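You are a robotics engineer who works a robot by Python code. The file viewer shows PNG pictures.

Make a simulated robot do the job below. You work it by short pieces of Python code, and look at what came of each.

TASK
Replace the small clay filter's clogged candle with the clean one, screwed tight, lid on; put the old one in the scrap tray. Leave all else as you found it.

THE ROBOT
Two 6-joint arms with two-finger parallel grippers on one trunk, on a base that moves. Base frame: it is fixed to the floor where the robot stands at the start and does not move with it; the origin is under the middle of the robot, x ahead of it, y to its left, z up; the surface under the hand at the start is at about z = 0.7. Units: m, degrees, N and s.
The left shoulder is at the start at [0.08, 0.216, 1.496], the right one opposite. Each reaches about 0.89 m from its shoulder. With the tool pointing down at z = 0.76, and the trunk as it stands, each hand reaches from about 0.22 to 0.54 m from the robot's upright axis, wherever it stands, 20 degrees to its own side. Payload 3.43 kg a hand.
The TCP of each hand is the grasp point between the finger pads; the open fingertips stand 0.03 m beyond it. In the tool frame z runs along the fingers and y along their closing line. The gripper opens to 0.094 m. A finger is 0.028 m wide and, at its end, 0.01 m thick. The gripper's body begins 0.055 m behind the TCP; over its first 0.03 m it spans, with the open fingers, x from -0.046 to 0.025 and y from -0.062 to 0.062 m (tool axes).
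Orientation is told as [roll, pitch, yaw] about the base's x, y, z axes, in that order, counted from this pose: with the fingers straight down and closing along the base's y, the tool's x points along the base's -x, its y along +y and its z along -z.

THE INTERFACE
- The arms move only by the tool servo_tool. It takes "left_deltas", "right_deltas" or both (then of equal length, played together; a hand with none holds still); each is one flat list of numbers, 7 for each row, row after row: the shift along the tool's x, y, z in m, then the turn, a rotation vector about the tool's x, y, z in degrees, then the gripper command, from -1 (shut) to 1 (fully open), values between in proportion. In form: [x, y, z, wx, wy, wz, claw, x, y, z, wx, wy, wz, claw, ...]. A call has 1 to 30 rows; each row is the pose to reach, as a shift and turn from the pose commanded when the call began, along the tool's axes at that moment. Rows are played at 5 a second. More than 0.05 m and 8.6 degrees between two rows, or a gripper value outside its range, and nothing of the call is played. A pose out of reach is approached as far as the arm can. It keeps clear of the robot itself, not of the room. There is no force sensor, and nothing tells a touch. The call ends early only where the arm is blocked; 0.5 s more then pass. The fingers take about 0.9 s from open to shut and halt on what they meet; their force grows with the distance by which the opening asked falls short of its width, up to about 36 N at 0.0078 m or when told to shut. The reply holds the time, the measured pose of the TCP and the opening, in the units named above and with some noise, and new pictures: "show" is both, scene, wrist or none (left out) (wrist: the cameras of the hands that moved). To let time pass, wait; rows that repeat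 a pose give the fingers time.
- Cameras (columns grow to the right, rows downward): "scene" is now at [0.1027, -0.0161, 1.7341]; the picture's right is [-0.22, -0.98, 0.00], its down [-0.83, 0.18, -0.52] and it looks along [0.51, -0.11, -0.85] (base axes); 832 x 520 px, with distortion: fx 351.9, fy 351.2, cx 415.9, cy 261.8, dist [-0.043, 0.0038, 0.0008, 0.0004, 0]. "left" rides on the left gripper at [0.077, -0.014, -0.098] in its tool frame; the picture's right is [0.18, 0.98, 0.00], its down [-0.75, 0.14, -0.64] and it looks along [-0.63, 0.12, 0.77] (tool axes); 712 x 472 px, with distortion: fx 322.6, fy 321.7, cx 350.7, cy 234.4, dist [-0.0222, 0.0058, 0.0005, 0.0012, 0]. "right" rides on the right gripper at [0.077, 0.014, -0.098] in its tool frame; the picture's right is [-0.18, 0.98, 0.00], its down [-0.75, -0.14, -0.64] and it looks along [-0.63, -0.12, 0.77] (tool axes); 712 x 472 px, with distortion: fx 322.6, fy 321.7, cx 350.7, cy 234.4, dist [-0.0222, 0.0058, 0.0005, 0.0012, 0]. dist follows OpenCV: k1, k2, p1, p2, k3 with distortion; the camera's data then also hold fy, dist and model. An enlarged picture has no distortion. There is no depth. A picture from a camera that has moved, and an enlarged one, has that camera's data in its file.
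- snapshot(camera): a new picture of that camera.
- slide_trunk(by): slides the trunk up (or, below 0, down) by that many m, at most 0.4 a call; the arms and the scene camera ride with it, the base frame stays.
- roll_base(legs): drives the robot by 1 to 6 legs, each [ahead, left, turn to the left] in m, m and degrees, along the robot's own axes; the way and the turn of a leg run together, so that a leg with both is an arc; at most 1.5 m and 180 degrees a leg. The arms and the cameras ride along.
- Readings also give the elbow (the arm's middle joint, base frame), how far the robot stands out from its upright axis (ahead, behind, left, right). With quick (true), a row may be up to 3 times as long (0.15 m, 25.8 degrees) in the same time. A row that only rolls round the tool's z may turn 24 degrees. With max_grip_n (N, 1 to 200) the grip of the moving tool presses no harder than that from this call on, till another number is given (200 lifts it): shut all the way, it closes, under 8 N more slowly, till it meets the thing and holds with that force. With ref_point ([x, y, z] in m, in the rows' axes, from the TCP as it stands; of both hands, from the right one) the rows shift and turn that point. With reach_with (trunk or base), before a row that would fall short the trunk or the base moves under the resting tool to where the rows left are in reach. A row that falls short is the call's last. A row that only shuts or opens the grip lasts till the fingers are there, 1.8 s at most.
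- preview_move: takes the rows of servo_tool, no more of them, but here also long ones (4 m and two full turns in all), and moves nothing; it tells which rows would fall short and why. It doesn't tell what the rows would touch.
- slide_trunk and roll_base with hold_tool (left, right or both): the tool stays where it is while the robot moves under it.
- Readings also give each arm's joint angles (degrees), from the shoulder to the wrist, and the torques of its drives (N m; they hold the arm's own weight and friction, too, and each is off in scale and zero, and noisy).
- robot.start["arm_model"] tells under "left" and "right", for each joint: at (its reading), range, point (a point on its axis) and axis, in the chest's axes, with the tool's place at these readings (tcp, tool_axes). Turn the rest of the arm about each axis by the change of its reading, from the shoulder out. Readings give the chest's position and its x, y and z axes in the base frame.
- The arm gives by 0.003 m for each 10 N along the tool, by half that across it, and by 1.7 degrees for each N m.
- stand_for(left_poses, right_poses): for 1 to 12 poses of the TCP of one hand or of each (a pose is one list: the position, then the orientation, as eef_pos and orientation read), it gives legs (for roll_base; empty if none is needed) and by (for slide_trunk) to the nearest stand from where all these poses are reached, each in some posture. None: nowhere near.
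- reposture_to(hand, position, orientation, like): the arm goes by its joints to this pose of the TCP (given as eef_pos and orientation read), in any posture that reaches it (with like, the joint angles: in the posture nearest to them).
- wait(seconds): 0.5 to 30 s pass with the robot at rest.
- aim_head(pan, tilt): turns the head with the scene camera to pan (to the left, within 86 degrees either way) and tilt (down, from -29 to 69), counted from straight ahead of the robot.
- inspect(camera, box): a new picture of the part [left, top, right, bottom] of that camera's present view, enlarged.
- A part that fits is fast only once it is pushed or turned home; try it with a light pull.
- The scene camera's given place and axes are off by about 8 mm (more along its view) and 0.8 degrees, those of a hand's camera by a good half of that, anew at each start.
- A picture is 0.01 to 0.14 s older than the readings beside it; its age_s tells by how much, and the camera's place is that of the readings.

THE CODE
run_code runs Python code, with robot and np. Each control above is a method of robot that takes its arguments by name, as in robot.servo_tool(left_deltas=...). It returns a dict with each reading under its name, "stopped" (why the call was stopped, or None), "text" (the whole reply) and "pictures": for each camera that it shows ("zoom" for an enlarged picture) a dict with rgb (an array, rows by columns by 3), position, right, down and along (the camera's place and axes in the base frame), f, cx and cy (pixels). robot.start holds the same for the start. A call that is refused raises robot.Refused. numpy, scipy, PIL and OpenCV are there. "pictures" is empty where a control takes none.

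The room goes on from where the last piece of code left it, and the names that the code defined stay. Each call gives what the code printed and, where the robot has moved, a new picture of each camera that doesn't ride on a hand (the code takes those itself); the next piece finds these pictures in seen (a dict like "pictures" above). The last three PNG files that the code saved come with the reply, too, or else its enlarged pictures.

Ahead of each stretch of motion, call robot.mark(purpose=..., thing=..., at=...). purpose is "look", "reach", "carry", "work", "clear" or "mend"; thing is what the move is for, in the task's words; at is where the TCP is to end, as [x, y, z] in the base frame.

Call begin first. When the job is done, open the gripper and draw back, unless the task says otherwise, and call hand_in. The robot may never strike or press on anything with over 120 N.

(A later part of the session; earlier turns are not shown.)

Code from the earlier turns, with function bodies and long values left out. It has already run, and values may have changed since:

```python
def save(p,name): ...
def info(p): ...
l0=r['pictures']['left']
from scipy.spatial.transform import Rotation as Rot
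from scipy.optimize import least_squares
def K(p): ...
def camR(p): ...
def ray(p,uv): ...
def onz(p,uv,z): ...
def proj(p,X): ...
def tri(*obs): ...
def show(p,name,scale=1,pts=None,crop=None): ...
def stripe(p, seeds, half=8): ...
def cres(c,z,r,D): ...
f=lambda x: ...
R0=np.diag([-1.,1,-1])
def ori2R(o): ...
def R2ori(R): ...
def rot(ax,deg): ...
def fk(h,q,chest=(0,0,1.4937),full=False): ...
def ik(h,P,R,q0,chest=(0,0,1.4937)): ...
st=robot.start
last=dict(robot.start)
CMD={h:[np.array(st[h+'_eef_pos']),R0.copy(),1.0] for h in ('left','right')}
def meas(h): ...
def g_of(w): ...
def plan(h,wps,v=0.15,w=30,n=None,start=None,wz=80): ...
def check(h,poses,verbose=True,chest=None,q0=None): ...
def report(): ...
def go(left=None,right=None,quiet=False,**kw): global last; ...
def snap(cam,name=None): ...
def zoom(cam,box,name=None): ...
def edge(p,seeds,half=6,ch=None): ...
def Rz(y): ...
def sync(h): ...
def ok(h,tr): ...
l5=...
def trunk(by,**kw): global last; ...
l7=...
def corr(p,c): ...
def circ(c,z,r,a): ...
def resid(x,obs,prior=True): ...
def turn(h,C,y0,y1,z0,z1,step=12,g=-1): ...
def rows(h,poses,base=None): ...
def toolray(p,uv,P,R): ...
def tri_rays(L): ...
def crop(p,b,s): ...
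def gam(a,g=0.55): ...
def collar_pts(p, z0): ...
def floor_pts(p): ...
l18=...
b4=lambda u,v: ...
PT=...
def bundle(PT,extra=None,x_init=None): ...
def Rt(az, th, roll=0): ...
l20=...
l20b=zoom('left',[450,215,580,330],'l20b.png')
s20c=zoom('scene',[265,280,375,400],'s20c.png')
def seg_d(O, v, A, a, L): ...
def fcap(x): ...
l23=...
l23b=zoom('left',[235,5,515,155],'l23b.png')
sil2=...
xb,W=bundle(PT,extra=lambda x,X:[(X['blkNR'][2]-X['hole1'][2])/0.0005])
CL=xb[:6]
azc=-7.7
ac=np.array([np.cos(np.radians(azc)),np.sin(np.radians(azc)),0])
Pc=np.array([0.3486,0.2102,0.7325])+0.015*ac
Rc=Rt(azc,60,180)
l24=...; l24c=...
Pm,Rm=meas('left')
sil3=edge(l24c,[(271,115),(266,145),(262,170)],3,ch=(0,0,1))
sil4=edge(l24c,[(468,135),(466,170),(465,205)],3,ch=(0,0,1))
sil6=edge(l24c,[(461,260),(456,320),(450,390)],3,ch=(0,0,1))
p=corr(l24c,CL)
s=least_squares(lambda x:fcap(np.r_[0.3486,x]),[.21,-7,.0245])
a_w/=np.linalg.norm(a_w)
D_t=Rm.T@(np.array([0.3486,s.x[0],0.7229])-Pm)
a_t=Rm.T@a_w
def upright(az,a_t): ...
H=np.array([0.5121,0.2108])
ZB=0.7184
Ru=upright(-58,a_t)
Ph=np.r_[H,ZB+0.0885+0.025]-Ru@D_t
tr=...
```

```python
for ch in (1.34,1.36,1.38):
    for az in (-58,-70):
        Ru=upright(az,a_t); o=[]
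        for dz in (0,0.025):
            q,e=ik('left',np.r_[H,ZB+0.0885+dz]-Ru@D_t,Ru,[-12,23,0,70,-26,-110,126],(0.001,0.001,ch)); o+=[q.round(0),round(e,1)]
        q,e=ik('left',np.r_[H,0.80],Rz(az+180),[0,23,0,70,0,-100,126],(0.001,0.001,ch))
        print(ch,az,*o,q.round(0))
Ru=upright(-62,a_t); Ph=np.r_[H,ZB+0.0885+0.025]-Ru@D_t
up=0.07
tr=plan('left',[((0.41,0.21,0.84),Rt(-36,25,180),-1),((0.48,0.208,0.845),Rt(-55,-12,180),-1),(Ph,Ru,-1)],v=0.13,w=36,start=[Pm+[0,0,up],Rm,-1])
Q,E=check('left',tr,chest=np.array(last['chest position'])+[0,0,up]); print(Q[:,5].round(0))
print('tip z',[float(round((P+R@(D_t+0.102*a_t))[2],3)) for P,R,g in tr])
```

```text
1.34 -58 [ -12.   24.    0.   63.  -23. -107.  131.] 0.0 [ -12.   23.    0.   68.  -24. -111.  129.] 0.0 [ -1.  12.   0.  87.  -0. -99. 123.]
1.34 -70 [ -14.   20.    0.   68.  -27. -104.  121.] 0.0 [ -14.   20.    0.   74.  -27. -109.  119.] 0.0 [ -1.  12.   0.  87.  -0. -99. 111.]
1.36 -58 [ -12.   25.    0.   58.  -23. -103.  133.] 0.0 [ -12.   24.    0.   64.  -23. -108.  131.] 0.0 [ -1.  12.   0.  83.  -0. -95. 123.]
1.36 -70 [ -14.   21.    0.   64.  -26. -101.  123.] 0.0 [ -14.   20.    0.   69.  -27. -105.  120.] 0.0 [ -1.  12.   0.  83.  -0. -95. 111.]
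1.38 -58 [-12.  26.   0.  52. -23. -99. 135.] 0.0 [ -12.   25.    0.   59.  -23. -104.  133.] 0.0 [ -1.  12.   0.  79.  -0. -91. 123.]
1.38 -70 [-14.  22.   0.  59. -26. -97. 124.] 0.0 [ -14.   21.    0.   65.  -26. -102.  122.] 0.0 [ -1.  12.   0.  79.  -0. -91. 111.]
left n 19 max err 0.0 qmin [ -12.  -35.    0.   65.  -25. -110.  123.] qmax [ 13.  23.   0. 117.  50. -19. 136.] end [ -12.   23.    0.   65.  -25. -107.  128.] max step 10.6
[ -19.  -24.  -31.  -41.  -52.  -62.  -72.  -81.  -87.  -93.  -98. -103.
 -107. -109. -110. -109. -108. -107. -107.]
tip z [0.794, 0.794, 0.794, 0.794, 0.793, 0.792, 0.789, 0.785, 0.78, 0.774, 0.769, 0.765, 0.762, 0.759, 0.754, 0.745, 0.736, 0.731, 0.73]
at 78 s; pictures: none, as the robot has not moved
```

```python
robot.mark(purpose='carry',thing='clean candle',at=(Ph-[0,0,0.025]).tolist())
trunk(0.07)
sync('left')
tr=plan('left',[((0.41,0.21,0.84),Rt(-36,25,180),-1),((0.48,0.208,0.845),Rt(-55,-12,180),-1),(Ph,Ru,-1)],v=0.13,w=36)
if ok('left',tr):
    go(left=tr)
    l25=snap('left','l25.png'); s25=zoom('scene',[250,250,370,370],'s25.png'); l25z=zoom('left',[270,0,450,150],'l25z.png')
```

```text
left moved [0.0006 0.0003 0.0716]
right moved [-0.0017 -0.0004  0.0697]
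left [0.3619 0.209  0.8019] [0.5, 60.0, 172.7] w 0.0494 | err mm [0. 0. 0.] deg [-0.1  0.  -0.2] q [9.4, -35.5, 0.0, 106.2, 51.8, -18.8, 121.2] tq [-0.28, -1.87, -0.72, 8.03, 0.37, 0.62, -0.01]
right [ 0.5288 -0.4404  1.0022] [0.2, -24.7, -0.1] w 0.0354 | err mm [ 1.   0.5 -3.2] deg [ 0.2  0.3 -0. ] q [31.7, 18.6, 0.0, 108.2, 13.2, -104.9, -25.7] tq [0.91, 16.61, -1.59, 7.09, 0.67, 1.07, 0.13]
t 79.6 chest [0.0007, -0.0009, 1.3604] stopped None
left [0.5138 0.2032 0.8184] [-1.4, -30.4, 118.8] w 0.0494 | err mm [-1.1 -0.8 -0.5] deg [-0.1  0.1  0.1] q [-12.3, 22.7, 0.0, 65.8, -24.5, -107.0, 127.4] tq [-0.38, 16.36, -0.39, 7.05, -0.5, -0.37, 0.02]
right [ 0.529  -0.4406  1.0027] [0.1, -24.8, -0.1] w 0.0354 | err mm [ 1.2  0.3 -2.7] deg [ 0.1  0.2 -0.1] q [31.7, 18.6, 0.0, 108.2, 13.2, -104.9, -25.7] tq [1.02, 16.18, -1.62, 6.78, 0.62, 1.15, 0.1]
t 83.8 chest [0.0008, -0.001, 1.3604] stopped None
at 84 s; pictures: scene, l25.png, s25.png, l25z.png
```

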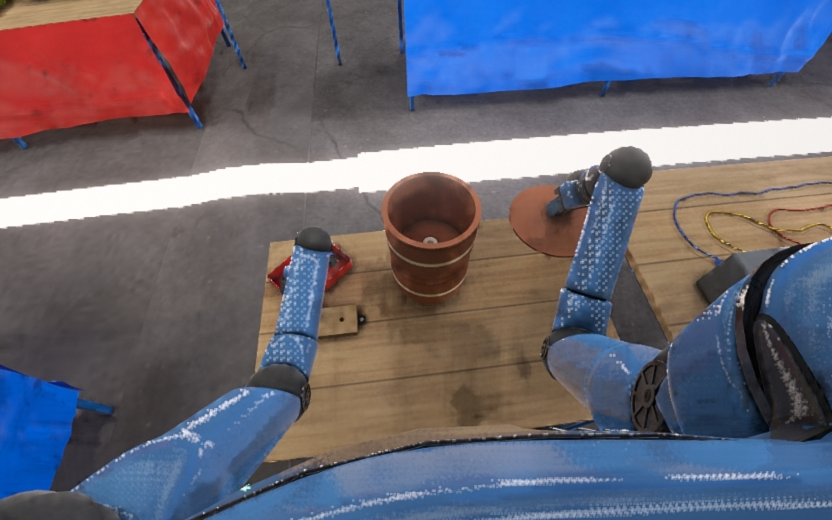

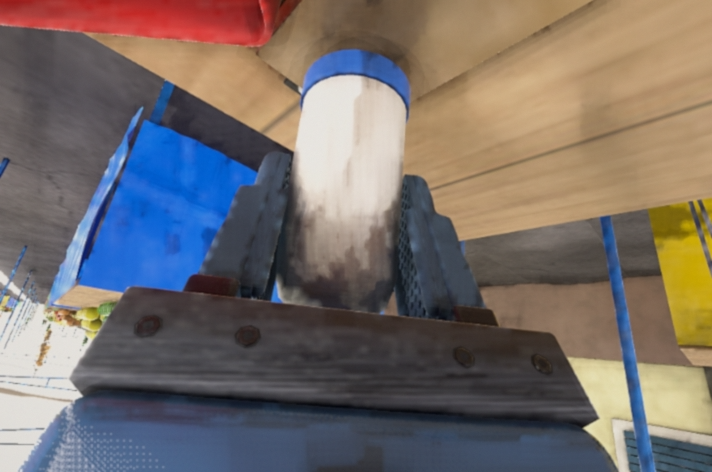

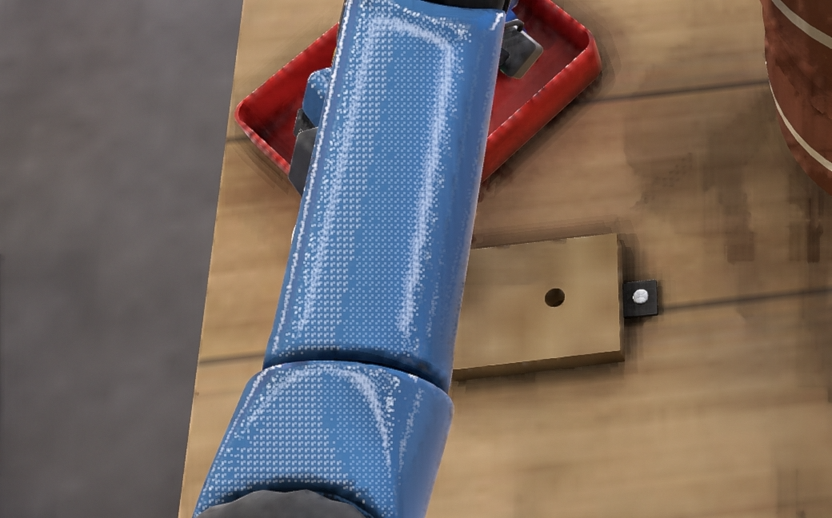

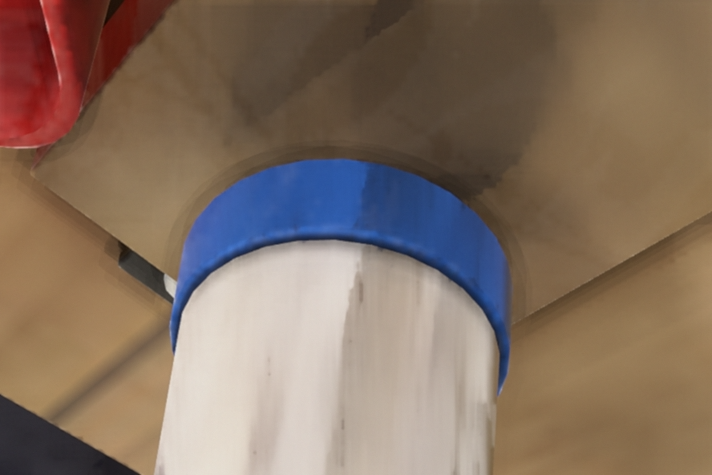

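```python
from scipy.ndimage import map_coordinates, gaussian_filter1d
def basis(a):
    a=a/np.linalg.norm(a); u=np.cross(a,[0.3,0.9,0.1]); u/=np.linalg.norm(u); return a,u,np.cross(a,u)
def circ_res(p,uv,C,a,r):
    # distance (m, at the circle) of rays from a circle
    a,u,w=basis(a); t=np.radians(np.arange(0,360,0.25)); P=C+r*(np.cos(t)[:,None]*u+np.sin(t)[:,None]*w)
    O,v=ray(p,uv); D=np.linalg.norm(np.cross((P-O)[None],v[:,None]),axis=2); d=D.min(1)
    X=O+v*(((C-O)@a)/(v@a))[:,None]
    return d*np.sign(np.linalg.norm(X-C,axis=1)-r)
def line_res(p,uv,C,a,r):
    O,v=ray(p,uv); n=np.cross(v,a); n/=np.linalg.norm(n,axis=1)[:,None]
    return np.abs(n@(C-O))-r
BR=(-1,0,1)
E25=dict(far=edge(l25z,[(192,222),(225,190),(270,168),(330,158),(390,167),(445,193),(485,228)],5,BR),
  near=edge(l25z,[(190,295),(225,264),(270,246),(330,239),(385,250),(435,273),(475,305)],5,BR),
  cside=np.vstack([edge(l25z,[(180,262),(177,280),(174,300)],4,BR),edge(l25z,[(509,285),(510,310),(510,335)],4,BR)]),
  body=np.vstack([edge(l25z,[(172,370),(165,415),(157,465)],4,(0,0,1)),edge(l25z,[(497,410),(495,440),(493,468)],4,(0,0,1))]))
E23=dict(far=edge(l23b,[(195,341),(220,325),(260,317),(300,322),(335,335),(365,356)],4,BR),
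  near=edge(l23b,[(195,383),(222,368),(258,363),(295,368),(330,379),(358,399)],4,BR),
  cside=np.vstack([edge(l23b,[(183,365),(181,378),(180,390)],3,BR),edge(l23b,[(379,385),(379,398),(378,410)],3,BR)]),
  body=np.vstack([edge(l23b,[(179,425),(176,445),(173,468)],4,(0,0,1)),edge(l23b,[(370,440),(369,455),(368,470)],4,(0,0,1))]))
show(l25z,'e25.png',1.5,np.vstack(list(E25.values())))
def cres2(p,E,C,a,Rc_,hc,rb):
    # C: centre of the collar's stem-side face, a: towards the stem
    return np.r_[circ_res(p,E['far'],C,a,Rc_),circ_res(p,E['near'],C-hc*a,a,rb),line_res(p,E['cside'],C,a,Rc_),line_res(p,E['body'],C,a,rb)]
P25,R25=meas('left'); P24,R24=Pm,Rm
def tool_pic(p,P,R):
    q=dict(p); q['position']=R.T@(np.array(p['position'])-P)
    for k in ('right','down','along'): q[k]=R.T@np.array(p[k])
    return q
t25=tool_pic(corr(l25z,CL),P25,R25); t24=tool_pic(corr(l24c,CL),P24,R24); w23=corr(l23b,CL)
print(t25['position'],t24['position'])
def ang(az,el): return np.array([np.cos(np.radians(az))*np.cos(np.radians(el)),np.sin(np.radians(az))*np.cos(np.radians(el)),np.sin(np.radians(el))])
def ff(x):
    C23=x[0:3]; C24=np.r_[x[3:5],x[2]]; a23=ang(x[5],x[7]); a24=ang(x[6],x[7]); Rc_,hc,rb=x[8:11]
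    Ct=R24.T@(C24-P24); at=R24.T@a24
    return np.r_[cres2(w23,E23,C23,a23,Rc_,hc,rb)/0.00025,cres2(t25,E25,Ct,at,Rc_,hc,rb)/0.0002,
      line_res(t24,np.vstack([sil3,sil4,sil6]),Ct,at,rb)/0.0002,line_res(corr(l23,CL),sil2[[0,1,2,9,10,11]],C23,a23,rb)/0.0004,
      (x[2]-Rc_-0.6984)/0.001,(x[7]-0.6)/0.5,(x[0]-x[3])/0.001]
s=least_squares(ff,[.436,.198,.724,.436,.198,-8,-8,.6,.026,.012,.0245],x_scale=[1e-3]*5+[1]*3+[1e-3]*3,diff_step=1e-4); x=s.x
print(x,np.std(s.fun)); print(np.sqrt(np.diag(np.linalg.inv(s.jac.T@s.jac))))
Ct=R24.T@(np.r_[x[3:5],x[2]]-P24); at=R24.T@ang(x[6],x[7]); GEO=x[8:11]
print('collar face now',P25+R25@Ct,'axis',R25@at,'tip',P25+R25@(Ct+0.012*at))
p=corr(l25z,CL)
print('blkFL seen',onz(p,(33,172),ZB),W['blkFL'])
e1=edge(l25z,[(540,306),(600,273),(660,240),(700,218)],5); print('near edge',onz(p,e1,ZB))
print('ref near edge',W['blkNR'],onz(corr(l23b,CL),(73,256),ZB))
```

```text
[ 0.0772 -0.0129 -0.0959] [ 0.0807 -0.0122 -0.0973]
[ 0.4368  0.1974  0.7214  0.4346  0.1988 -8.0201 -7.5514  1.2339  0.0262
  0.0123  0.0248] 1.3850357360390237
[0.0002 0.0001 0.0003 0.0002 0.0001 0.2301 0.1405 0.3049 0.0001 0.0002
 0.0001]
collar face now [0.5106 0.2122 0.7445] axis [ 0.0255 -0.0028 -0.9997] tip [0.5109 0.2122 0.7325]
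blkFL seen [0.5532 0.2495 0.7184] [0.5549 0.2463 0.7184]
near edge [[0.468  0.2103 0.7184]
 [0.4666 0.1976 0.7184]
 [0.4653 0.1861 0.7184]
 [0.4645 0.179  0.7184]]
ref near edge [0.4569 0.0767 0.7183] [0.4765 0.2543 0.7184]
at 84 s; pictures: e25.png
```

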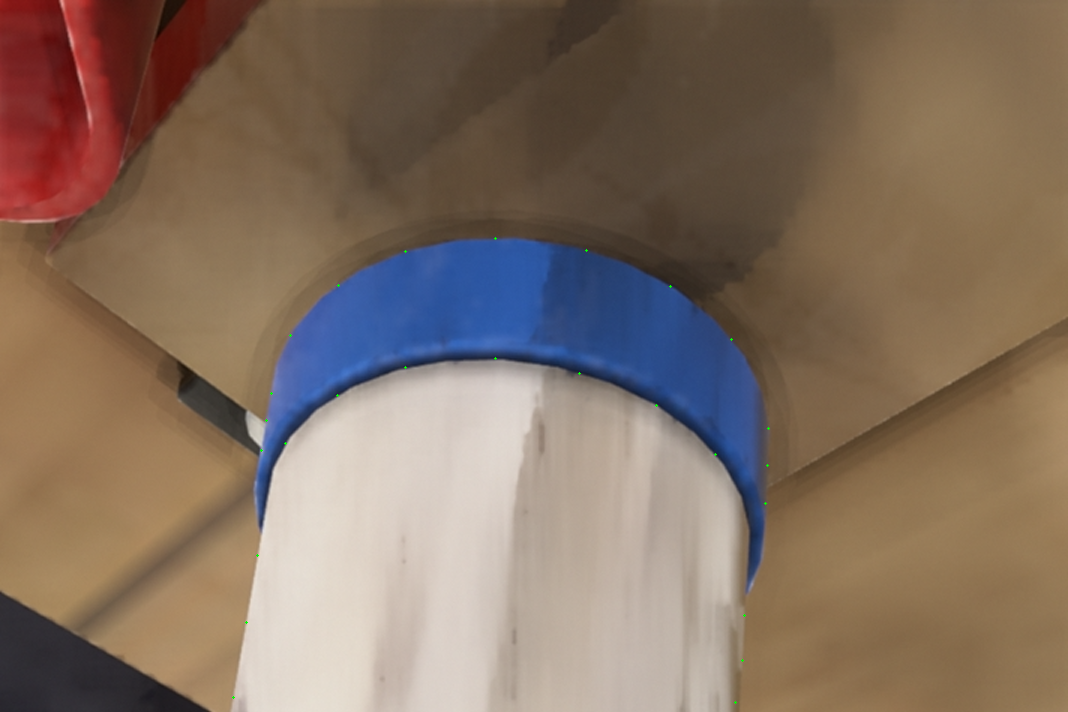

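```python
Mt=R0.T@(np.array(l0['position'])-np.array(st['left_eef_pos'])); Mr=R0.T@camR(l0); print(Mt)
def tool_of(p):
    R=camR(p)@Mr.T; return np.array(p['position'])-R@Mt,R
for nm,p in (('l5',l5),('l7',l7),('l18',l18),('l20',l20),('l23',l23),('l23b',l23b),('l24',l24),('l24c',l24c),('l25',l25),('l25z',l25z)):
    P,R=tool_of(p); print(nm,P,R2ori(R).round(2))
for i in range(3):
    r=robot.snapshot(camera='left'); P,R=tool_of(r['pictures']['left']); print(P,R2ori(R).round(2),[k for k in r])
print(P24,P25)
```

```text
[ 0.0777 -0.0149 -0.0979]
l5 [ 0.5707 -0.1479  1.1154] [  -0.13    0.13 -104.55]
l7 [ 0.5692 -0.1484  1.0506] [ -0.19  -0.22 164.13]
l18 [ 0.5718 -0.1488  1.1446] [  0.09  -0.11 129.89]
l20 [0.6603 0.1929 0.8798] [  0.33  41.78 127.19]
l23 [0.3452 0.2104 0.7878] [ -0.51  60.16 172.28]
l23b [0.3452 0.2104 0.7878] [ -0.51  60.16 172.28]
l24 [0.3605 0.2078 0.7316] [  0.24  59.97 172.84]
l24c [0.3605 0.2078 0.7316] [  0.24  59.97 172.84]
l25 [0.5121 0.205  0.8195] [ -1.51 -30.4  118.95]
l25z [0.5121 0.205  0.8195] [ -1.51 -30.4  118.95]
[0.5121 0.205  0.8195] [ -1.51 -30.4  118.95] ['stopped', 'text', 'taken', 'pictures']
[0.5121 0.205  0.8195] [ -1.51 -30.4  118.95] ['stopped', 'text', 'taken', 'pictures']
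[0.5121 0.205  0.8195] [ -1.51 -30.4  118.95] ['stopped', 'text', 'taken', 'pictures']
[0.3613 0.2087 0.7303] [0.5138 0.2032 0.8184]
at 84 s; pictures: none, as the robot has not moved
```

```python
for nm in ('s0','s1','s2','s4','s5','s8','s9','s10','s13','s14','s16','s18','s20','s21','s22','s23'):
    p=globals()[nm]; print(nm,np.array(p['position']),np.array(p['along']))
Mt=np.array([0.077,-0.014,-0.098])
for nm in ('l0','l3','l8','l9','l10','l11','l12','l13','l14','l15','l16','l17','l18'):
    P,R=tool_of(globals()[nm]); print(nm,P,R2ori(R).round(2))
```

```text
s0 [ 0.1027 -0.0161  1.7341] [ 0.5123 -0.1128 -0.8514]
s1 [ 0.1028 -0.0158  1.7341] [ 0.5122 -0.113  -0.8514]
s2 [ 0.1036 -0.0166  1.7341] [ 0.5118 -0.1125 -0.8517]
s4 [ 0.1037 -0.017   1.7341] [ 0.5117 -0.1124 -0.8518]
s5 [ 0.1037 -0.0169  1.7341] [ 0.5117 -0.1124 -0.8518]
s8 [ 0.104  -0.0162  1.6937] [ 0.5116 -0.1127 -0.8518]
s9 [ 0.1035 -0.0159  1.6938] [ 0.5118 -0.1129 -0.8516]
s10 [ 0.1045 -0.0157  1.6937] [ 0.5113 -0.1129 -0.8519]
s13 [ 0.1058 -0.0168  1.6936] [ 0.5106 -0.1124 -0.8524]
s14 [ 0.1054 -0.0167  1.6936] [ 0.5108 -0.1125 -0.8523]
s16 [ 0.1056 -0.0169  1.6936] [ 0.5107 -0.1124 -0.8524]
s18 [ 0.104  -0.0171  1.6937] [ 0.5115 -0.1123 -0.8519]
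s20 [ 0.1034 -0.0165  1.5306] [ 0.5119 -0.1125 -0.8517]
s21 [ 0.1031 -0.0166  1.5306] [ 0.512  -0.1124 -0.8516]
s22 [ 0.103  -0.0167  1.5305] [ 0.5121 -0.1125 -0.8515]
s23 [ 0.1033 -0.0167  1.5305] [ 0.5118 -0.1124 -0.8517]
l0 [0.5183 0.1    1.0512] [0. 0. 0.]
l3 [0.5188 0.0987 1.0507] [0.  0.1 0. ]
l8 [ 0.5725 -0.1474  0.9725] [ -0.15  -0.1  159.95]
l9 [ 0.5728 -0.1481  0.9732] [  -0.2    -0.07 -159.92]
l10 [ 0.5738 -0.1462  0.9742] [ -0.1   -0.23 128.24]
l11 [ 0.5739 -0.1461  0.9742] [ -0.09  -0.23 128.26]
l12 [ 0.5746 -0.1473  0.9732] [ -0.02   0.06 159.92]
l13 [ 0.5744 -0.1489  0.9744] [ 0.09  0.01 20.31]
l14 [ 0.5745 -0.1467  0.9755] [  0.03  -0.1  130.41]
l15 [ 0.5725 -0.1472  0.9744] [ -0.11  -0.16 -40.  ]
l16 [ 0.5749 -0.1471  0.9748] [ -0.2   -0.19 130.06]
l17 [ 0.5737 -0.1479  0.9809] [ -0.1   -0.13 130.11]
l18 [ 0.5729 -0.1487  1.1445] [  0.09  -0.11 129.89]
at 84 s; pictures: none, as the robot has not moved
```

```python
P24,R24=tool_of(l24c); P25,R25=tool_of(l25z)
t25=tool_pic(corr(l25z,CL),P25,R25); t24=tool_pic(corr(l24c,CL),P24,R24)
E24=dict(near=edge(l24c,[(286,64),(310,40),(345,30),(390,33),(430,48),(458,72)],4,BR),
  cside=np.vstack([edge(l24c,[(281,36),(278,52),(276,66)],3,BR),edge(l24c,[(477,55),(477,70),(476,85)],3,BR)]))
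print(proj(t24,t25['position']+0.14*ray(t25,E25['near'])[1]).round(1)); print(E24['near'].round(1))
s=least_squares(ff,[.436,.198,.724,.436,.198,-8,-8,.6,.026,.012,.0245],x_scale=[1e-3]*5+[1]*3+[1e-3]*3,diff_step=1e-4); x=s.x
print(x,np.std(s.fun)); print(s.fun.round(1))
Ct=R24.T@(np.r_[x[3:5],x[2]]-P24); at=R24.T@ang(x[6],x[7]); GEO=x[8:11]
print('collar face now',P25+R25@Ct,'axis',R25@at,'tip',P25+R25@(Ct+0.012*at))
for Rc_ in (0.0255,0.026,0.0265):
    def f2(y):
        a=np.array([y[3],y[4],1]);a/=np.linalg.norm(a)
        return np.r_[cres2(t25,E25,y[:3],a,Rc_,y[5],y[6])/0.0002,line_res(t24,np.vstack([sil3,sil4,sil6]),y[:3],a,y[6])/0.0002]
    s2_=least_squares(f2,np.r_[Ct,at[:2]/at[2],.012,.0248],x_scale=[1e-3]*3+[.01]*2+[1e-3]*2,diff_step=1e-4); y=s2_.x
    a=np.array([y[3],y[4],1]);a/=np.linalg.norm(a)
    print(Rc_,P25+R25@y[:3],R25@a,y[5:],np.std(s2_.fun))
```

```text
[[285.1  62.1]
 [305.6  43.1]
 [332.4  32. ]
 [368.3  28.4]
 [401.4  34.2]
 [432.   47. ]
 [455.7  66.6]]
[[284.3  62.3]
 [309.7  39.5]
 [344.9  29.2]
 [390.5  30.8]
 [431.1  46.1]
 [459.4  70.3]]
[ 0.4343  0.1979  0.7246  0.4356  0.1984 -7.9955 -8.1781  1.2669  0.026
  0.012   0.0245] 0.5774688032240941
[ 0.2 -0.5 -0.7 -0.8 -0.6  0.2  0.2 -0.1  0.4  0.2  0.2  1.  -0.2  0.2
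 -0.3 -0.5 -0.1  0.1  0.   0.  -0.1  0.1  0.1  0.1  0.7  0.3  0.4 -0.1
  0.3  0.7  0.7  0.5 -0.4 -0.5 -0.4 -0.8 -0.2  0.6  0.4  0.1 -0.3 -0.7
 -0.1 -0.   0.  -0.5 -1.   0.4  0.6 -1.4  0.4 -0.  -0.3  0.7  0.4  0.9
  0.1  0.8 -2.   0.9  0.3 -0.2 -0.4 -0.2 -0.2  0.1  1.3 -1.2]
collar face now [0.5103 0.2125 0.7439] axis [ 0.0148 -0.0097 -0.9998] tip [0.5105 0.2124 0.7319]
0.0255 [0.5118 0.2104 0.7456] [ 0.0337 -0.0333 -0.9989] [0.0118 0.0241] 0.4995008616170418
0.026 [0.5105 0.2124 0.7433] [ 0.0331 -0.0327 -0.9989] [0.0121 0.0246] 0.5094545752057219
0.0265 [0.5092 0.2144 0.741 ] [ 0.0331 -0.0327 -0.9989] [0.0123 0.0251] 0.5192408382288299
at 84 s; pictures: none, as the robot has not moved
```

```python
l25y=zoom('left',[225,5,335,115],'l25y.png'); l25x=zoom('left',[400,0,620,130],'l25x.png')
```

```text
at 84 s; pictures: l25y.png, l25x.png
```

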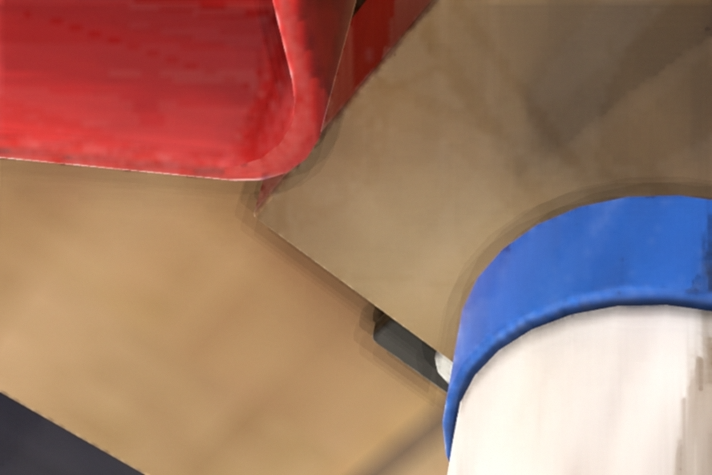

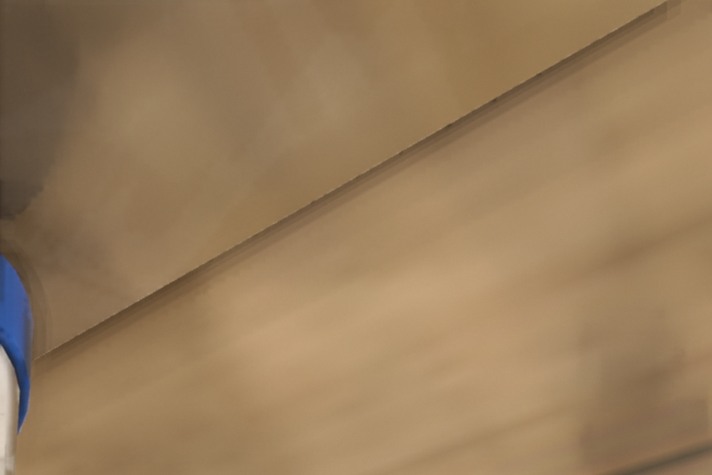

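```python
nearE=edge(l25x,[(50,352),(120,311),(200,266),(300,209),(400,152),(520,84),(650,9)],4)
leftE=edge(l25y,[(275,231),(300,250),(340,279),(385,313),(425,343)],4)
farE=edge(l25y,[(425,11),(400,41),(370,76),(340,110)],4,(1,-2,0))
PT2={k:list(v) for k,v in PT.items()}
PT2['blkFL']+=[('l',l25y,(256,216))]; PT2['blkNL']=[('l',l23b,(73,256)),('s',s20c,(245,214))]
def blockpts(b):
    c=b[:3]; u=np.array([np.cos(np.radians(b[3])),np.sin(np.radians(b[3])),0]); w=np.array([-u[1],u[0],0])
    return c,u,w,{'blkFL':c+u*b[4]+w*b[5],'blkFR':c+u*b[4]-w*b[5],'blkNL':c-u*b[4]+w*b[5],'blkNR':c-u*b[4]-w*b[5],'hole1':c-w*b[6],'hole2':c+w*b[6]}
def extra(x,X):
    b=x[-7:]; c,u,w,B=blockpts(b); cl=x[:6]
    o=[(X[k]-B[k])/0.0002 for k in B]
    o.append(((onz(corr(l25x,cl),nearE,c[2])-c)@u+b[4])/0.0005)
    o.append(((onz(corr(l25y,cl),leftE,c[2])-c)@w-b[5])/0.0005)
    o.append(((onz(corr(l25y,cl),farE,c[2])-c)@u-b[4])/0.0005)
    return np.concatenate(o)
xb2,W2=bundle(PT2,extra,[0.5064,0.1615,0.7184,-6.3,0.04,0.09,0.05]); print(xb2[-7:])
def collar_now(cl,Rc_=0.026):
    w25=corr(l25z,cl); P24,R24=tool_of(l24c); P25,R25=tool_of(l25z); t25=tool_pic(w25,P25,R25); t24=tool_pic(corr(l24c,cl),P24,R24)
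    def f2(y):
        a=np.array([y[3],y[4],1]);a/=np.linalg.norm(a)
        return np.r_[cres2(t25,E25,y[:3],a,Rc_,y[5],y[6])/0.0002,line_res(t24,np.vstack([sil3,sil4,sil6]),y[:3],a,y[6])/0.0002,(np.degrees(np.arcsin((R24@a)[2]))-1.0)/0.5]
    y=least_squares(f2,np.r_[Ct,at[:2]/at[2],.012,.0248],x_scale=[1e-3]*3+[.01]*2+[1e-3]*2,diff_step=1e-4).x
    a=np.array([y[3],y[4],1]);a/=np.linalg.norm(a)
    print('collar',P25+R25@y[:3],'axis',R25@a,'| when lying: bottom z',(P24+R24@y[:3])[2]-Rc_,'tool',y[:3],a)
    return y[:3],a
Ct2,at2=collar_now(xb2[:6])
# local fit: block in this picture alone
def floc(t):
    b=xb2[-7:].copy(); b[:3]+=t; c,u,w,B=blockpts(b); cl=xb2[:6]
    return np.r_[(onz(corr(l25x,cl),nearE,c[2])-c)@u+b[4],(onz(corr(l25y,cl),leftE,c[2])-c)@w-b[5],(onz(corr(l25y,cl),farE,c[2])-c)@u-b[4]]*1000
s=least_squares(floc,[0,0,0.]); print('local shift',s.x,s.fun.round(2),'hole',W2['hole2']+s.x)
```

```text
CL [ 1.7053 -3.2047 -1.1116 -0.4405  0.4158  0.2965] sd [0.2952 0.7472 0.5815 0.0879 0.0601 0.0828]
pot [ 0.573  -0.1471  1.024   0.1061  0.0939  0.9779  0.0244  0.9003  0.0247
  0.8768  0.0846]
CS [ 0.0282  4.8112 -2.2721  0.1205 -0.587   0.9561] rms 0.7263831425817431
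trayA [0.7857 0.1476 0.7382] [0.001  0.0007 0.0013]
trayB [0.6708 0.3008 0.7382] [0.0011 0.0012 0.0015]
trayC [0.558  0.2165 0.7383] [0.0008 0.0009 0.0016]
trayD [0.6736 0.0628 0.7383] [0.0008 0.0007 0.0015]
tabFL [0.8225 0.307  0.6967] [0.0016 0.0012 0.0026]
hole1 [0.5    0.1125 0.7208] [0.0004 0.0005 0.0004]
hole2 [0.5106 0.2113 0.7208] [0.0003 0.0005 0.0004]
screw1 [0.4949 0.0606 0.7061] [0.0007 0.0006 0.0012]
screw2 [0.5179 0.2632 0.7059] [0.0009 0.0008 0.0012]
blkFR [0.5352 0.0683 0.7208] [0.0005 0.0005 0.0004]
blkFL [0.5543 0.2471 0.7208] [0.0003 0.0005 0.0004]
sock [ 0.5728 -0.1473  0.8908] [0.0006 0.0006 0.0027]
blkNR [0.4562 0.0767 0.7208] [0.0005 0.0006 0.0004]
blkNL [0.4754 0.2556 0.7208] [0.0005 0.0006 0.0004]
[ 0.5053  0.1619  0.7208 -6.102   0.0397  0.09    0.0496]
collar [0.511  0.2115 0.744 ] axis [ 0.0166 -0.0121 -0.9998] | when lying: bottom z 0.6998103670413617 tool [0.0321 0.0005 0.0682] [0.522  0.0138 0.8529]
local shift [0.     0.0002 0.0001] [ 0.01  0.09  0.1   0.02 -0.06 -0.08 -0.08 -0.07  0.   -0.02  0.04  0.05
 -0.27  0.13  0.12  0.02] hole [0.5106 0.2115 0.7209]
at 84 s; pictures: none, as the robot has not moved
```

```python
CL=xb2[:6]; CS=xb2[17:23]; W=W2; H=np.array([0.5106,0.2114]); ZB=0.7208
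def psync(p):
    P,R=tool_of(p); CMD['left'][0]=P; CMD['left'][1]=R; return P,R
def truev(R,a_t):
    a=R@a_t; ax=np.cross(a,[0,0,-1.]); return Rot.from_rotvec(ax/np.linalg.norm(ax)*np.arcsin(np.linalg.norm(ax))).as_matrix()@R
P,R=psync(l25z); Ru=truev(R,at2)
pose=lambda zc:np.r_[H,zc]-Ru@Ct2
robot.mark(purpose='carry',thing='clean candle',at=pose(ZB).tolist())
tr=plan('left',[(pose(ZB+0.016),Ru,-1),(pose(ZB+0.006),Ru,-1)],v=0.02)
go(left=tr)
l26=snap('left','l26.png'); l26z=zoom('left',[270,0,450,150],'l26z.png')
P,R=tool_of(l26z); print('collar',P+R@Ct2,R@at2)
def collar_edges(p,C,a,Rc_=0.026,hc=0.012,rb=0.0246):
    # model-guided edge points of the collar in picture p (p already corrected, same frame as C)
    a,u,w=basis(a); d=np.array(p['position'])-C; d-=a*(d@a); d/=np.linalg.norm(d); e=np.cross(a,d)
    t=np.radians(np.linspace(-60,60,13)); cs=np.cos(t)[:,None]*d+np.sin(t)[:,None]*e
    return dict(far=edge(p,proj(p,C+Rc_*cs),7,BR),near=edge(p,proj(p,C-hc*a+rb*cs),7,BR))
print((edge(l26z,E25['far'],5,BR)-E25['far']).round(1).T)
```

```text
left [0.5146 0.2026 0.8007] [-0.8, -31.4, 118.7] w 0.0494 | err mm [ 0.6 -1.3 -1. ] deg [-0.1  0.1  0.1] q [-12.4, 24.2, 0.0, 60.0, -24.5, -104.0, 129.1] tq [-0.38, 17.53, -0.48, 6.87, -0.46, -0.36, -0.04]
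right [ 0.5291 -0.4406  1.0026] [0.1, -24.8, -0.1] w 0.0354 | err mm [ 1.3  0.3 -2.8] deg [ 0.1  0.2 -0.1] q [31.7, 18.6, 0.0, 108.2, 13.2, -104.9, -25.7] tq [0.98, 16.46, -1.82, 6.67, 0.6, 1.12, 0.07]
t 85.4 chest [0.0009, -0.001, 1.3604] stopped None
collar [0.5116 0.2107 0.7245] [-0.0007 -0.0025 -1.    ]
[[ 0.3  0.8  0.5  0.  -0.6 -1.  -1.3]
 [ 0.3  1.1  1.5  1.8  2.1  1.7  1.5]]
at 85 s; pictures: scene, l26.png, l26z.png
```

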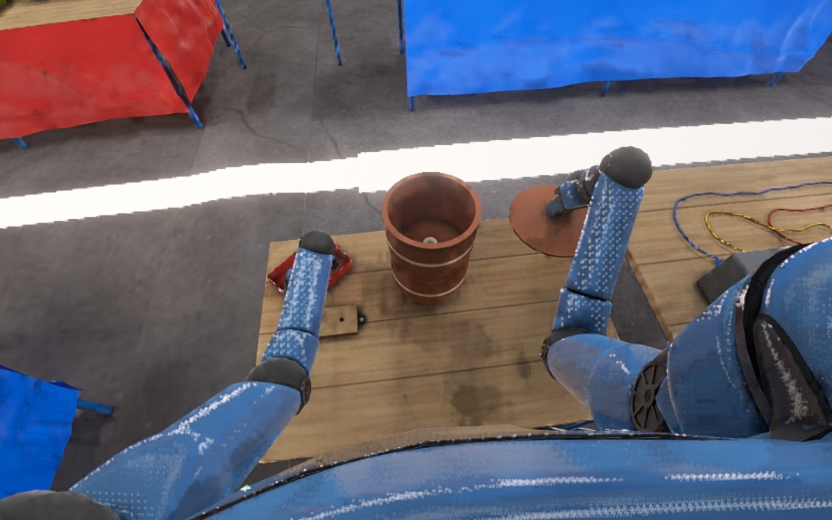

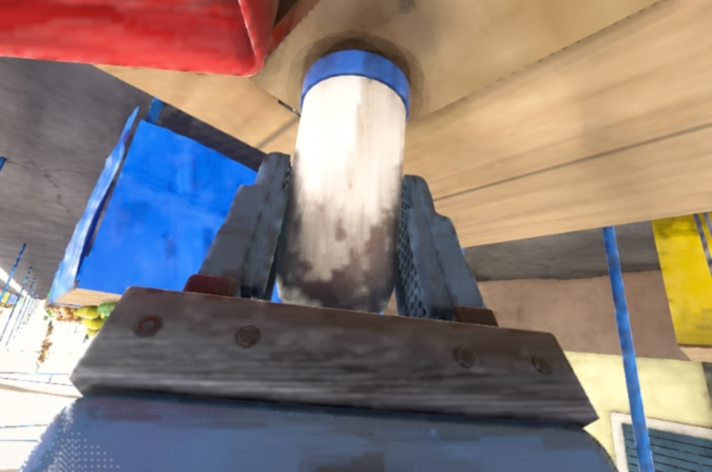

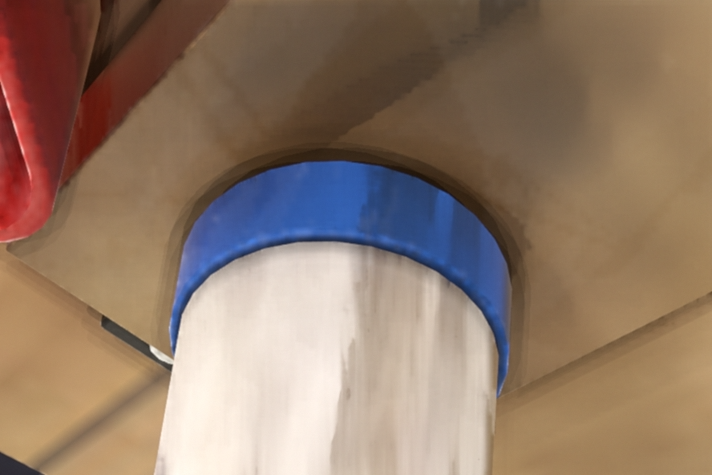

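```python
P,R=psync(l26z)
Pseat=P+[-0.0006,0.0004,-0.0035]
go(left=[[(P+Pseat)/2,R,-1],[Pseat,R,-1],[Pseat,R,-1]],quiet=True)
l27z=zoom('left',[270,0,450,150]); P,R=tool_of(l27z); print('collar',P+R@Ct2,R@at2,last['left_joint torques'])
Pv=np.r_[H,ZB+0.083]
robot.mark(purpose='reach',thing='clean candle',at=Pv.tolist())
g1=g_of(0.070)
go(left=[[Pseat,CMD['left'][1],g1]],quiet=True)
l27=snap('left','l27.png'); P,R=psync(l27)
tr=plan('left',[(Pv,Rz(122),g1)],w=30)
check('left',tr)
if ok('left',tr):
    go(left=tr)
    l28=snap('left','l28.png'); l28z=zoom('left',[280,70,410,170],'l28z.png'); print(tool_of(l28)[0],R2ori(tool_of(l28)[1]))
```

```text
collar [0.513  0.2112 0.7231] [-0.0008 -0.004  -1.    ] [-0.56, 16.93, -0.21, 6.75, -0.46, -0.42, -0.04]
left n 7 max err 0.0 qmin [ -12.   12.    0.   61.  -23. -103.  122.] qmax [ -0.  23.   0.  84.  -0. -96. 129.] end [ -0.  12.   0.  84.  -0. -96. 122.] max step 5.7
left [0.5111 0.2108 0.8044] [-0.2, -0.1, 121.7] w 0.0704 | err mm [ 0.5 -0.6  0.6] deg [ 0.2 -0.1 -0.3] q [-0.6, 11.8, 0.0, 84.3, -0.2, -95.9, 122.2] tq [-0.84, 13.21, -0.8, 7.1, -0.09, 0.19, 0.0]
right [ 0.5291 -0.4407  1.0026] [0.1, -24.8, -0.1] w 0.0354 | err mm [ 1.3  0.2 -2.8] deg [ 0.1  0.2 -0.1] q [31.7, 18.6, 0.0, 108.2, 13.2, -104.9, -25.7] tq [0.85, 16.15, -1.61, 6.65, 0.6, 1.16, 0.12]
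t 89.0 chest [0.001, -0.0011, 1.3604] stopped None
[0.5109 0.2104 0.8052] [ -0.2575  -0.0504 121.7394]
at 89 s; pictures: scene, l27.png, l28.png, l28z.png
```

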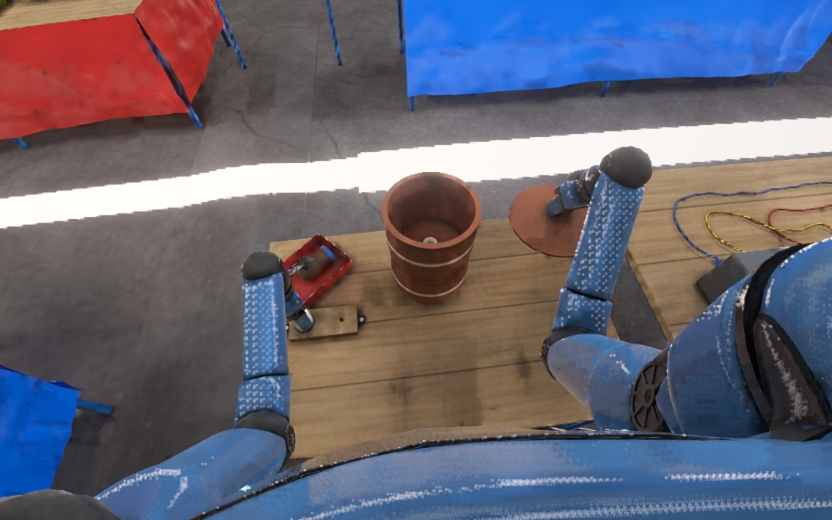

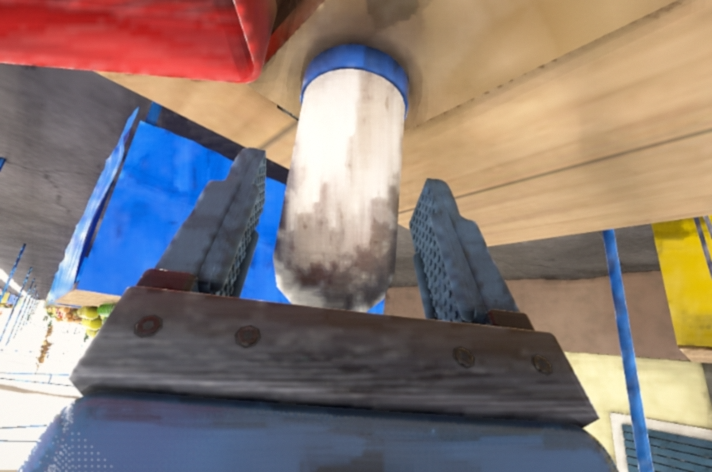

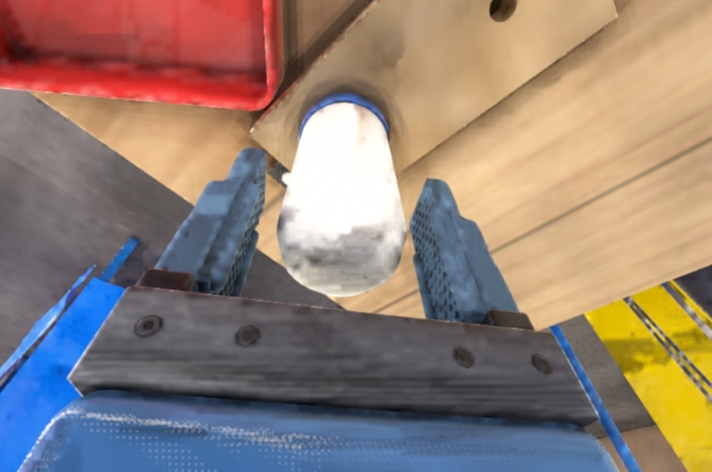

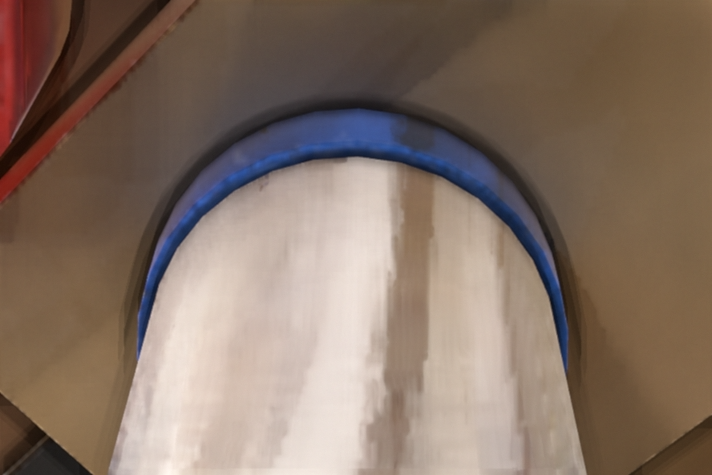

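```python
def collar_fit(pz,seed_far,seed_near,z=None,Rc_=0.026):
    p=corr(pz,CL); far=edge(pz,seed_far,6,BR); near=edge(pz,seed_near,6,(1,1,0))
    dn=np.array([0,0,-1.]); P,R=tool_of(pz)
    def f(x):
        C=np.r_[x[:2],x[2] if z is None else z]
        return np.r_[circ_res(p,far,C,dn,Rc_),circ_res(p,near,C+[0,0,0.012],dn,0.0246)]*1000
    s=least_squares(f,np.r_[P[:2],P[2]-0.084],x_scale=1e-3,diff_step=1e-4); C=np.r_[s.x[:2],s.x[2] if z is None else z]
    return C,R.T@(C-P),np.std(s.fun)
SF=[(172,220),(205,168),(250,133),(300,114),(355,109),(410,116),(460,138),(505,178),(538,228)]
SN=[(170,262),(200,218),(245,182),(300,161),(355,156),(410,166),(455,189),(500,229),(535,280)]
print(collar_fit(l28z,SF,SN,ZB)); print(collar_fit(l28z,SF,SN))
print('hole1 seen',onz(corr(l28,CL),(503,8),ZB),W['hole1'])
C,Cn,_=collar_fit(l28z,SF,SN,ZB)
P,R=psync(l28)
Pv=np.r_[C[:2],ZB+0.083]
go(left=[[Pv,Rz(122),g_of(0.06)],[Pv,Rz(122),-1]])
l29=snap('left','l29.png'); l29z=zoom('left',[280,70,410,170],'l29z.png'); print(tool_of(l29)[0],R2ori(tool_of(l29)[1]))
```

```text
(array([0.5122, 0.2096, 0.7208]), array([ 0.0014, -0.0003,  0.0844]), np.float64(0.37009463009393634))
(array([0.5108, 0.2113, 0.7131]), array([-0.0007,  0.    ,  0.0921]), np.float64(0.26835246019331466))
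hole1 seen [0.5004 0.1118 0.7208] [0.5    0.1125 0.7208]
left [0.5123 0.2113 0.8018] [0.3, -0.2, 122.1] w 0.0476 | err mm [ 0.1  1.7 -2. ] deg [0.  0.4 0.1] q [-0.6, 12.3, 0.0, 83.2, 0.0, -95.7, 122.6] tq [-0.25, 13.77, -0.63, 7.02, 0.05, 0.13, -0.01]
right [ 0.529  -0.4406  1.0027] [0.1, -24.8, -0.1] w 0.0354 | err mm [ 1.2  0.3 -2.7] deg [ 0.1  0.2 -0.1] q [31.7, 18.6, 0.0, 108.2, 13.2, -104.9, -25.7] tq [0.96, 16.29, -1.7, 6.77, 0.66, 1.17, 0.08]
t 90.5 chest [0.0008, -0.001, 1.3604] stopped None
[0.5124 0.2097 0.8019] [  0.2828  -0.1534 122.13  ]
at 91 s; pictures: scene, l29.png, l29z.png
```

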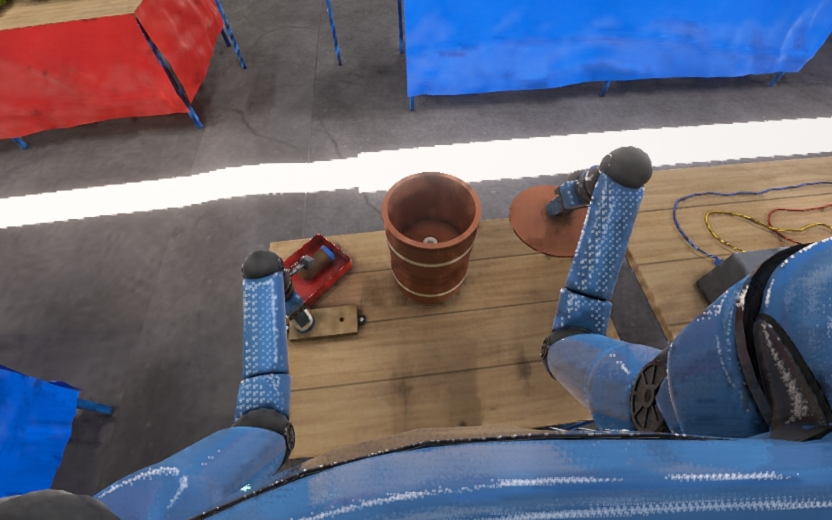

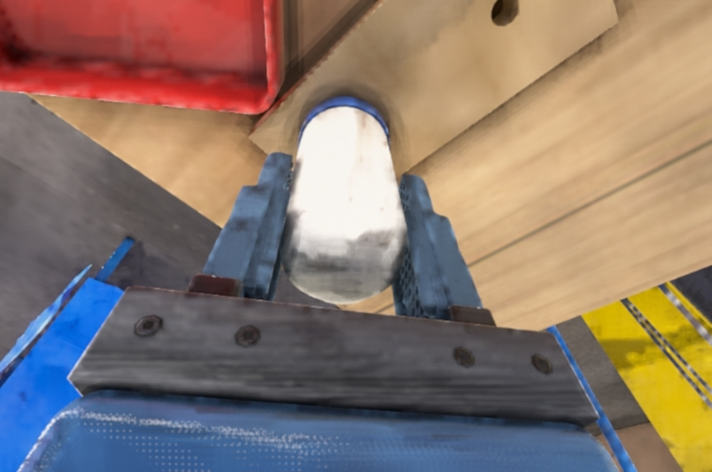

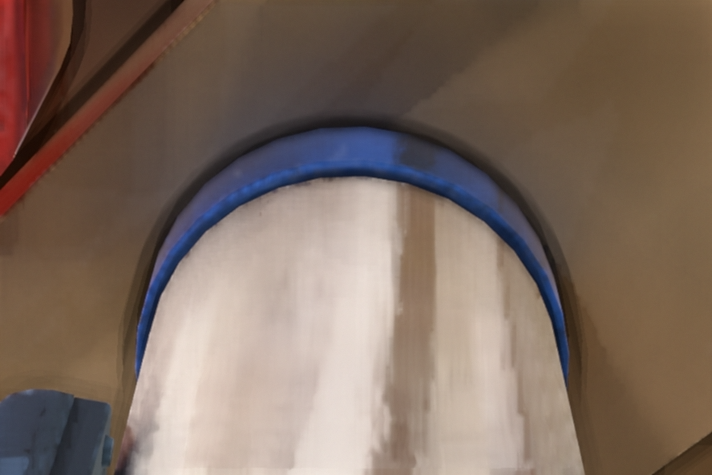

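```python
SF2=np.array(SF)+[0,17]; SN2=np.array(SN)+[0,19]
print(collar_fit(l29z,SF2,SN2,ZB))
Cn=collar_fit(l29z,SF2,SN2,ZB)[1]
F=np.array([0.5729,-0.1472])
robot.mark(purpose='carry',thing='clean candle',at=[F[0],F[1],0.976])
trunk(0.094)
p=snap('left'); P,R=psync(p); print(P)
tr=plan('left',[((0.555,0.155,1.015),Rt(-56,10,180),-1),((0.595,0.04,1.125),Rt(-53,13,180),-1),((0.585,-0.06,1.142),Rt(-52,7,180),-1),(np.r_[F,1.135],Rz(129),-1)],v=0.17,w=35)
Q,E=check('left',tr)
for P,R,g in tr:
    c=P+R@Cn; t=P+R@(Cn+[0,0,0.012]); print(round(np.linalg.norm(c[:2]-F),3),round(c[2],3),round(t[2],3),end=' | ')
if ok('left',tr):
    go(left=tr)
    l30=snap('left','l30.png'); l30z=zoom('left',[285,0,415,130],'l30z.png'); s30=zoom('scene',[380,170,490,290],'s30.png'); print(tool_of(l30)[0],R2ori(tool_of(l30)[1]))
```

```text
(array([0.5125, 0.2095, 0.7208]), array([ 0.0004, -0.0004,  0.0811]), np.float64(0.5183078247117194))
left moved [ 0.0009 -0.0002  0.093 ]
right moved [0.0011 0.0003 0.092 ]
left [0.5132 0.2111 0.8948] [0.3, -0.2, 122.1] w 0.0476 | err mm [ 0.1  1.7 -2. ] deg [0.  0.4 0.1] q [-0.5, 12.2, 0.0, 83.2, 0.0, -95.7, 122.5] tq [-0.34, 13.85, -0.69, 7.5, 0.04, 0.0, -0.04]
right [ 0.5301 -0.4403  1.0947] [0.1, -24.7, -0.1] w 0.0354 | err mm [ 1.2  0.3 -2.7] deg [ 0.1  0.3 -0.1] q [31.8, 18.6, 0.0, 108.1, 13.2, -104.9, -25.8] tq [0.77, 16.5, -1.64, 7.25, 0.68, 1.08, 0.13]
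t 92.2 chest [0.0013, -0.0011, 1.4541] stopped None
[0.5116 0.211  0.8954]
left n 19 max err 6.9 qmin [ -36.   12.    0.   62.    0. -115.  123.] qmax [ -0.  50.   0.  96.   9. -96. 165.] end [ -36.   50.    0.   62.    0. -113.  165.] max step 6.2
0.361 0.818 0.806 | 0.356 0.83 0.818 | 0.346 0.85 0.838 | 0.331 0.877 0.865 | 0.313 0.904 0.892 | 0.294 0.931 0.919 | 0.275 0.956 0.944 | 0.255 0.983 0.971 | 0.232 1.008 0.996 | 0.208 1.029 1.017 | 0.182 1.044 1.032 | 0.155 1.052 1.04 | 0.125 1.058 1.046 | 0.093 1.061 1.049 | 0.063 1.061 1.049 | 0.036 1.059 1.047 | 0.016 1.057 1.045 | 0.004 1.055 1.043 | 0.001 1.054 1.042 | left hand would fall short: row 12, 13, 14, 15, 16 (row 12: joint 5 at its end (1 is at the shoulder); short by 0.02 m and 1.0 degrees; another posture of the arm reaches the last pose; with reach_with the robot looks for a place from which the rows are in reach)
at 92 s; pictures: scene
```

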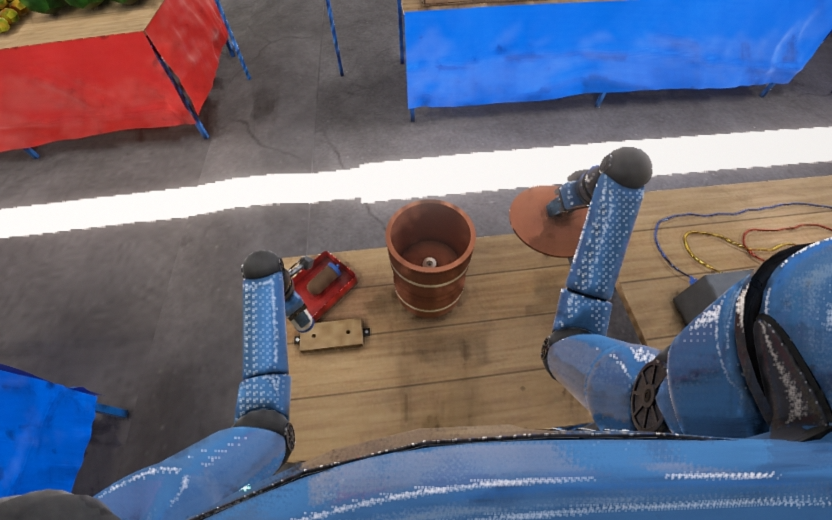

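```python
tr=plan('left',[((0.575,0.16,1.015),Rt(-56,10,180),-1),((0.63,0.035,1.125),Rt(-53,14,180),-1),((0.612,-0.065,1.14),Rt(-52,7,180),-1),(np.r_[F,1.135],Rz(129),-1)],v=0.17,w=35)
Q,E=check('left',tr); print(Q[:,5].round(0))
for P,R,g in tr:
    c=P+R@Cn; t=P+R@(Cn+[0,0,0.012]); print(round(np.linalg.norm(c[:2]-F),3),round(t[2],3),end=' | ')
if ok('left',tr):
    go(left=tr)
    l30=snap('left','l30.png'); l30z=zoom('left',[285,0,415,130],'l30z.png'); s30=zoom('scene',[380,170,490,290],'s30.png'); print(tool_of(l30)[0],R2ori(tool_of(l30)[1]))
```

```text
left n 19 max err 0.0 qmin [ -36.   12.    0.   62.    0. -113.  123.] qmax [ -0.  50.   0.  91.   9. -96. 165.] end [ -36.   50.    0.   62.    0. -113.  165.] max step 4.5
[ -96.  -97.  -99. -102. -104. -106. -108. -109. -111. -111. -111. -111.
 -112. -112. -112. -113. -113. -113. -113.]
0.362 0.806 | 0.356 0.819 | 0.347 0.838 | 0.333 0.865 | 0.316 0.893 | 0.299 0.919 | 0.281 0.944 | 0.261 0.97 | 0.238 0.995 | 0.215 1.016 | 0.19 1.031 | 0.163 1.039 | 0.132 1.044 | 0.1 1.048 | 0.069 1.047 | 0.04 1.046 | 0.018 1.044 | 0.005 1.043 | 0.001 1.042 | left [ 0.5736 -0.147   1.1349] [0.1, -0.2, 129.1] w 0.0476 | err mm [ 0.7  0.2 -0.1] deg [0.1 0.2 0.1] q [-36.2, 50.7, 0.0, 61.9, 0.2, -112.6, 165.4] tq [-0.28, 23.97, -0.33, 6.64, 0.12, 0.01, -0.08]
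right [ 0.5307 -0.4409  1.0955] [0.1, -24.8, 0.0] w 0.0354 | err mm [ 1.8 -0.3 -1.9] deg [0.1 0.2 0. ] q [31.7, 18.6, 0.0, 108.2, 13.2, -105.0, -25.8] tq [0.87, 16.36, -1.82, 7.02, 0.62, 1.19, 0.13]
t 96.5 chest [0.0012, -0.0012, 1.4541] stopped None
[ 0.5734 -0.1464  1.1365] [  0.2271  -0.0503 129.0823]
at 96 s; pictures: scene, l30.png, l30z.png, s30.png
```

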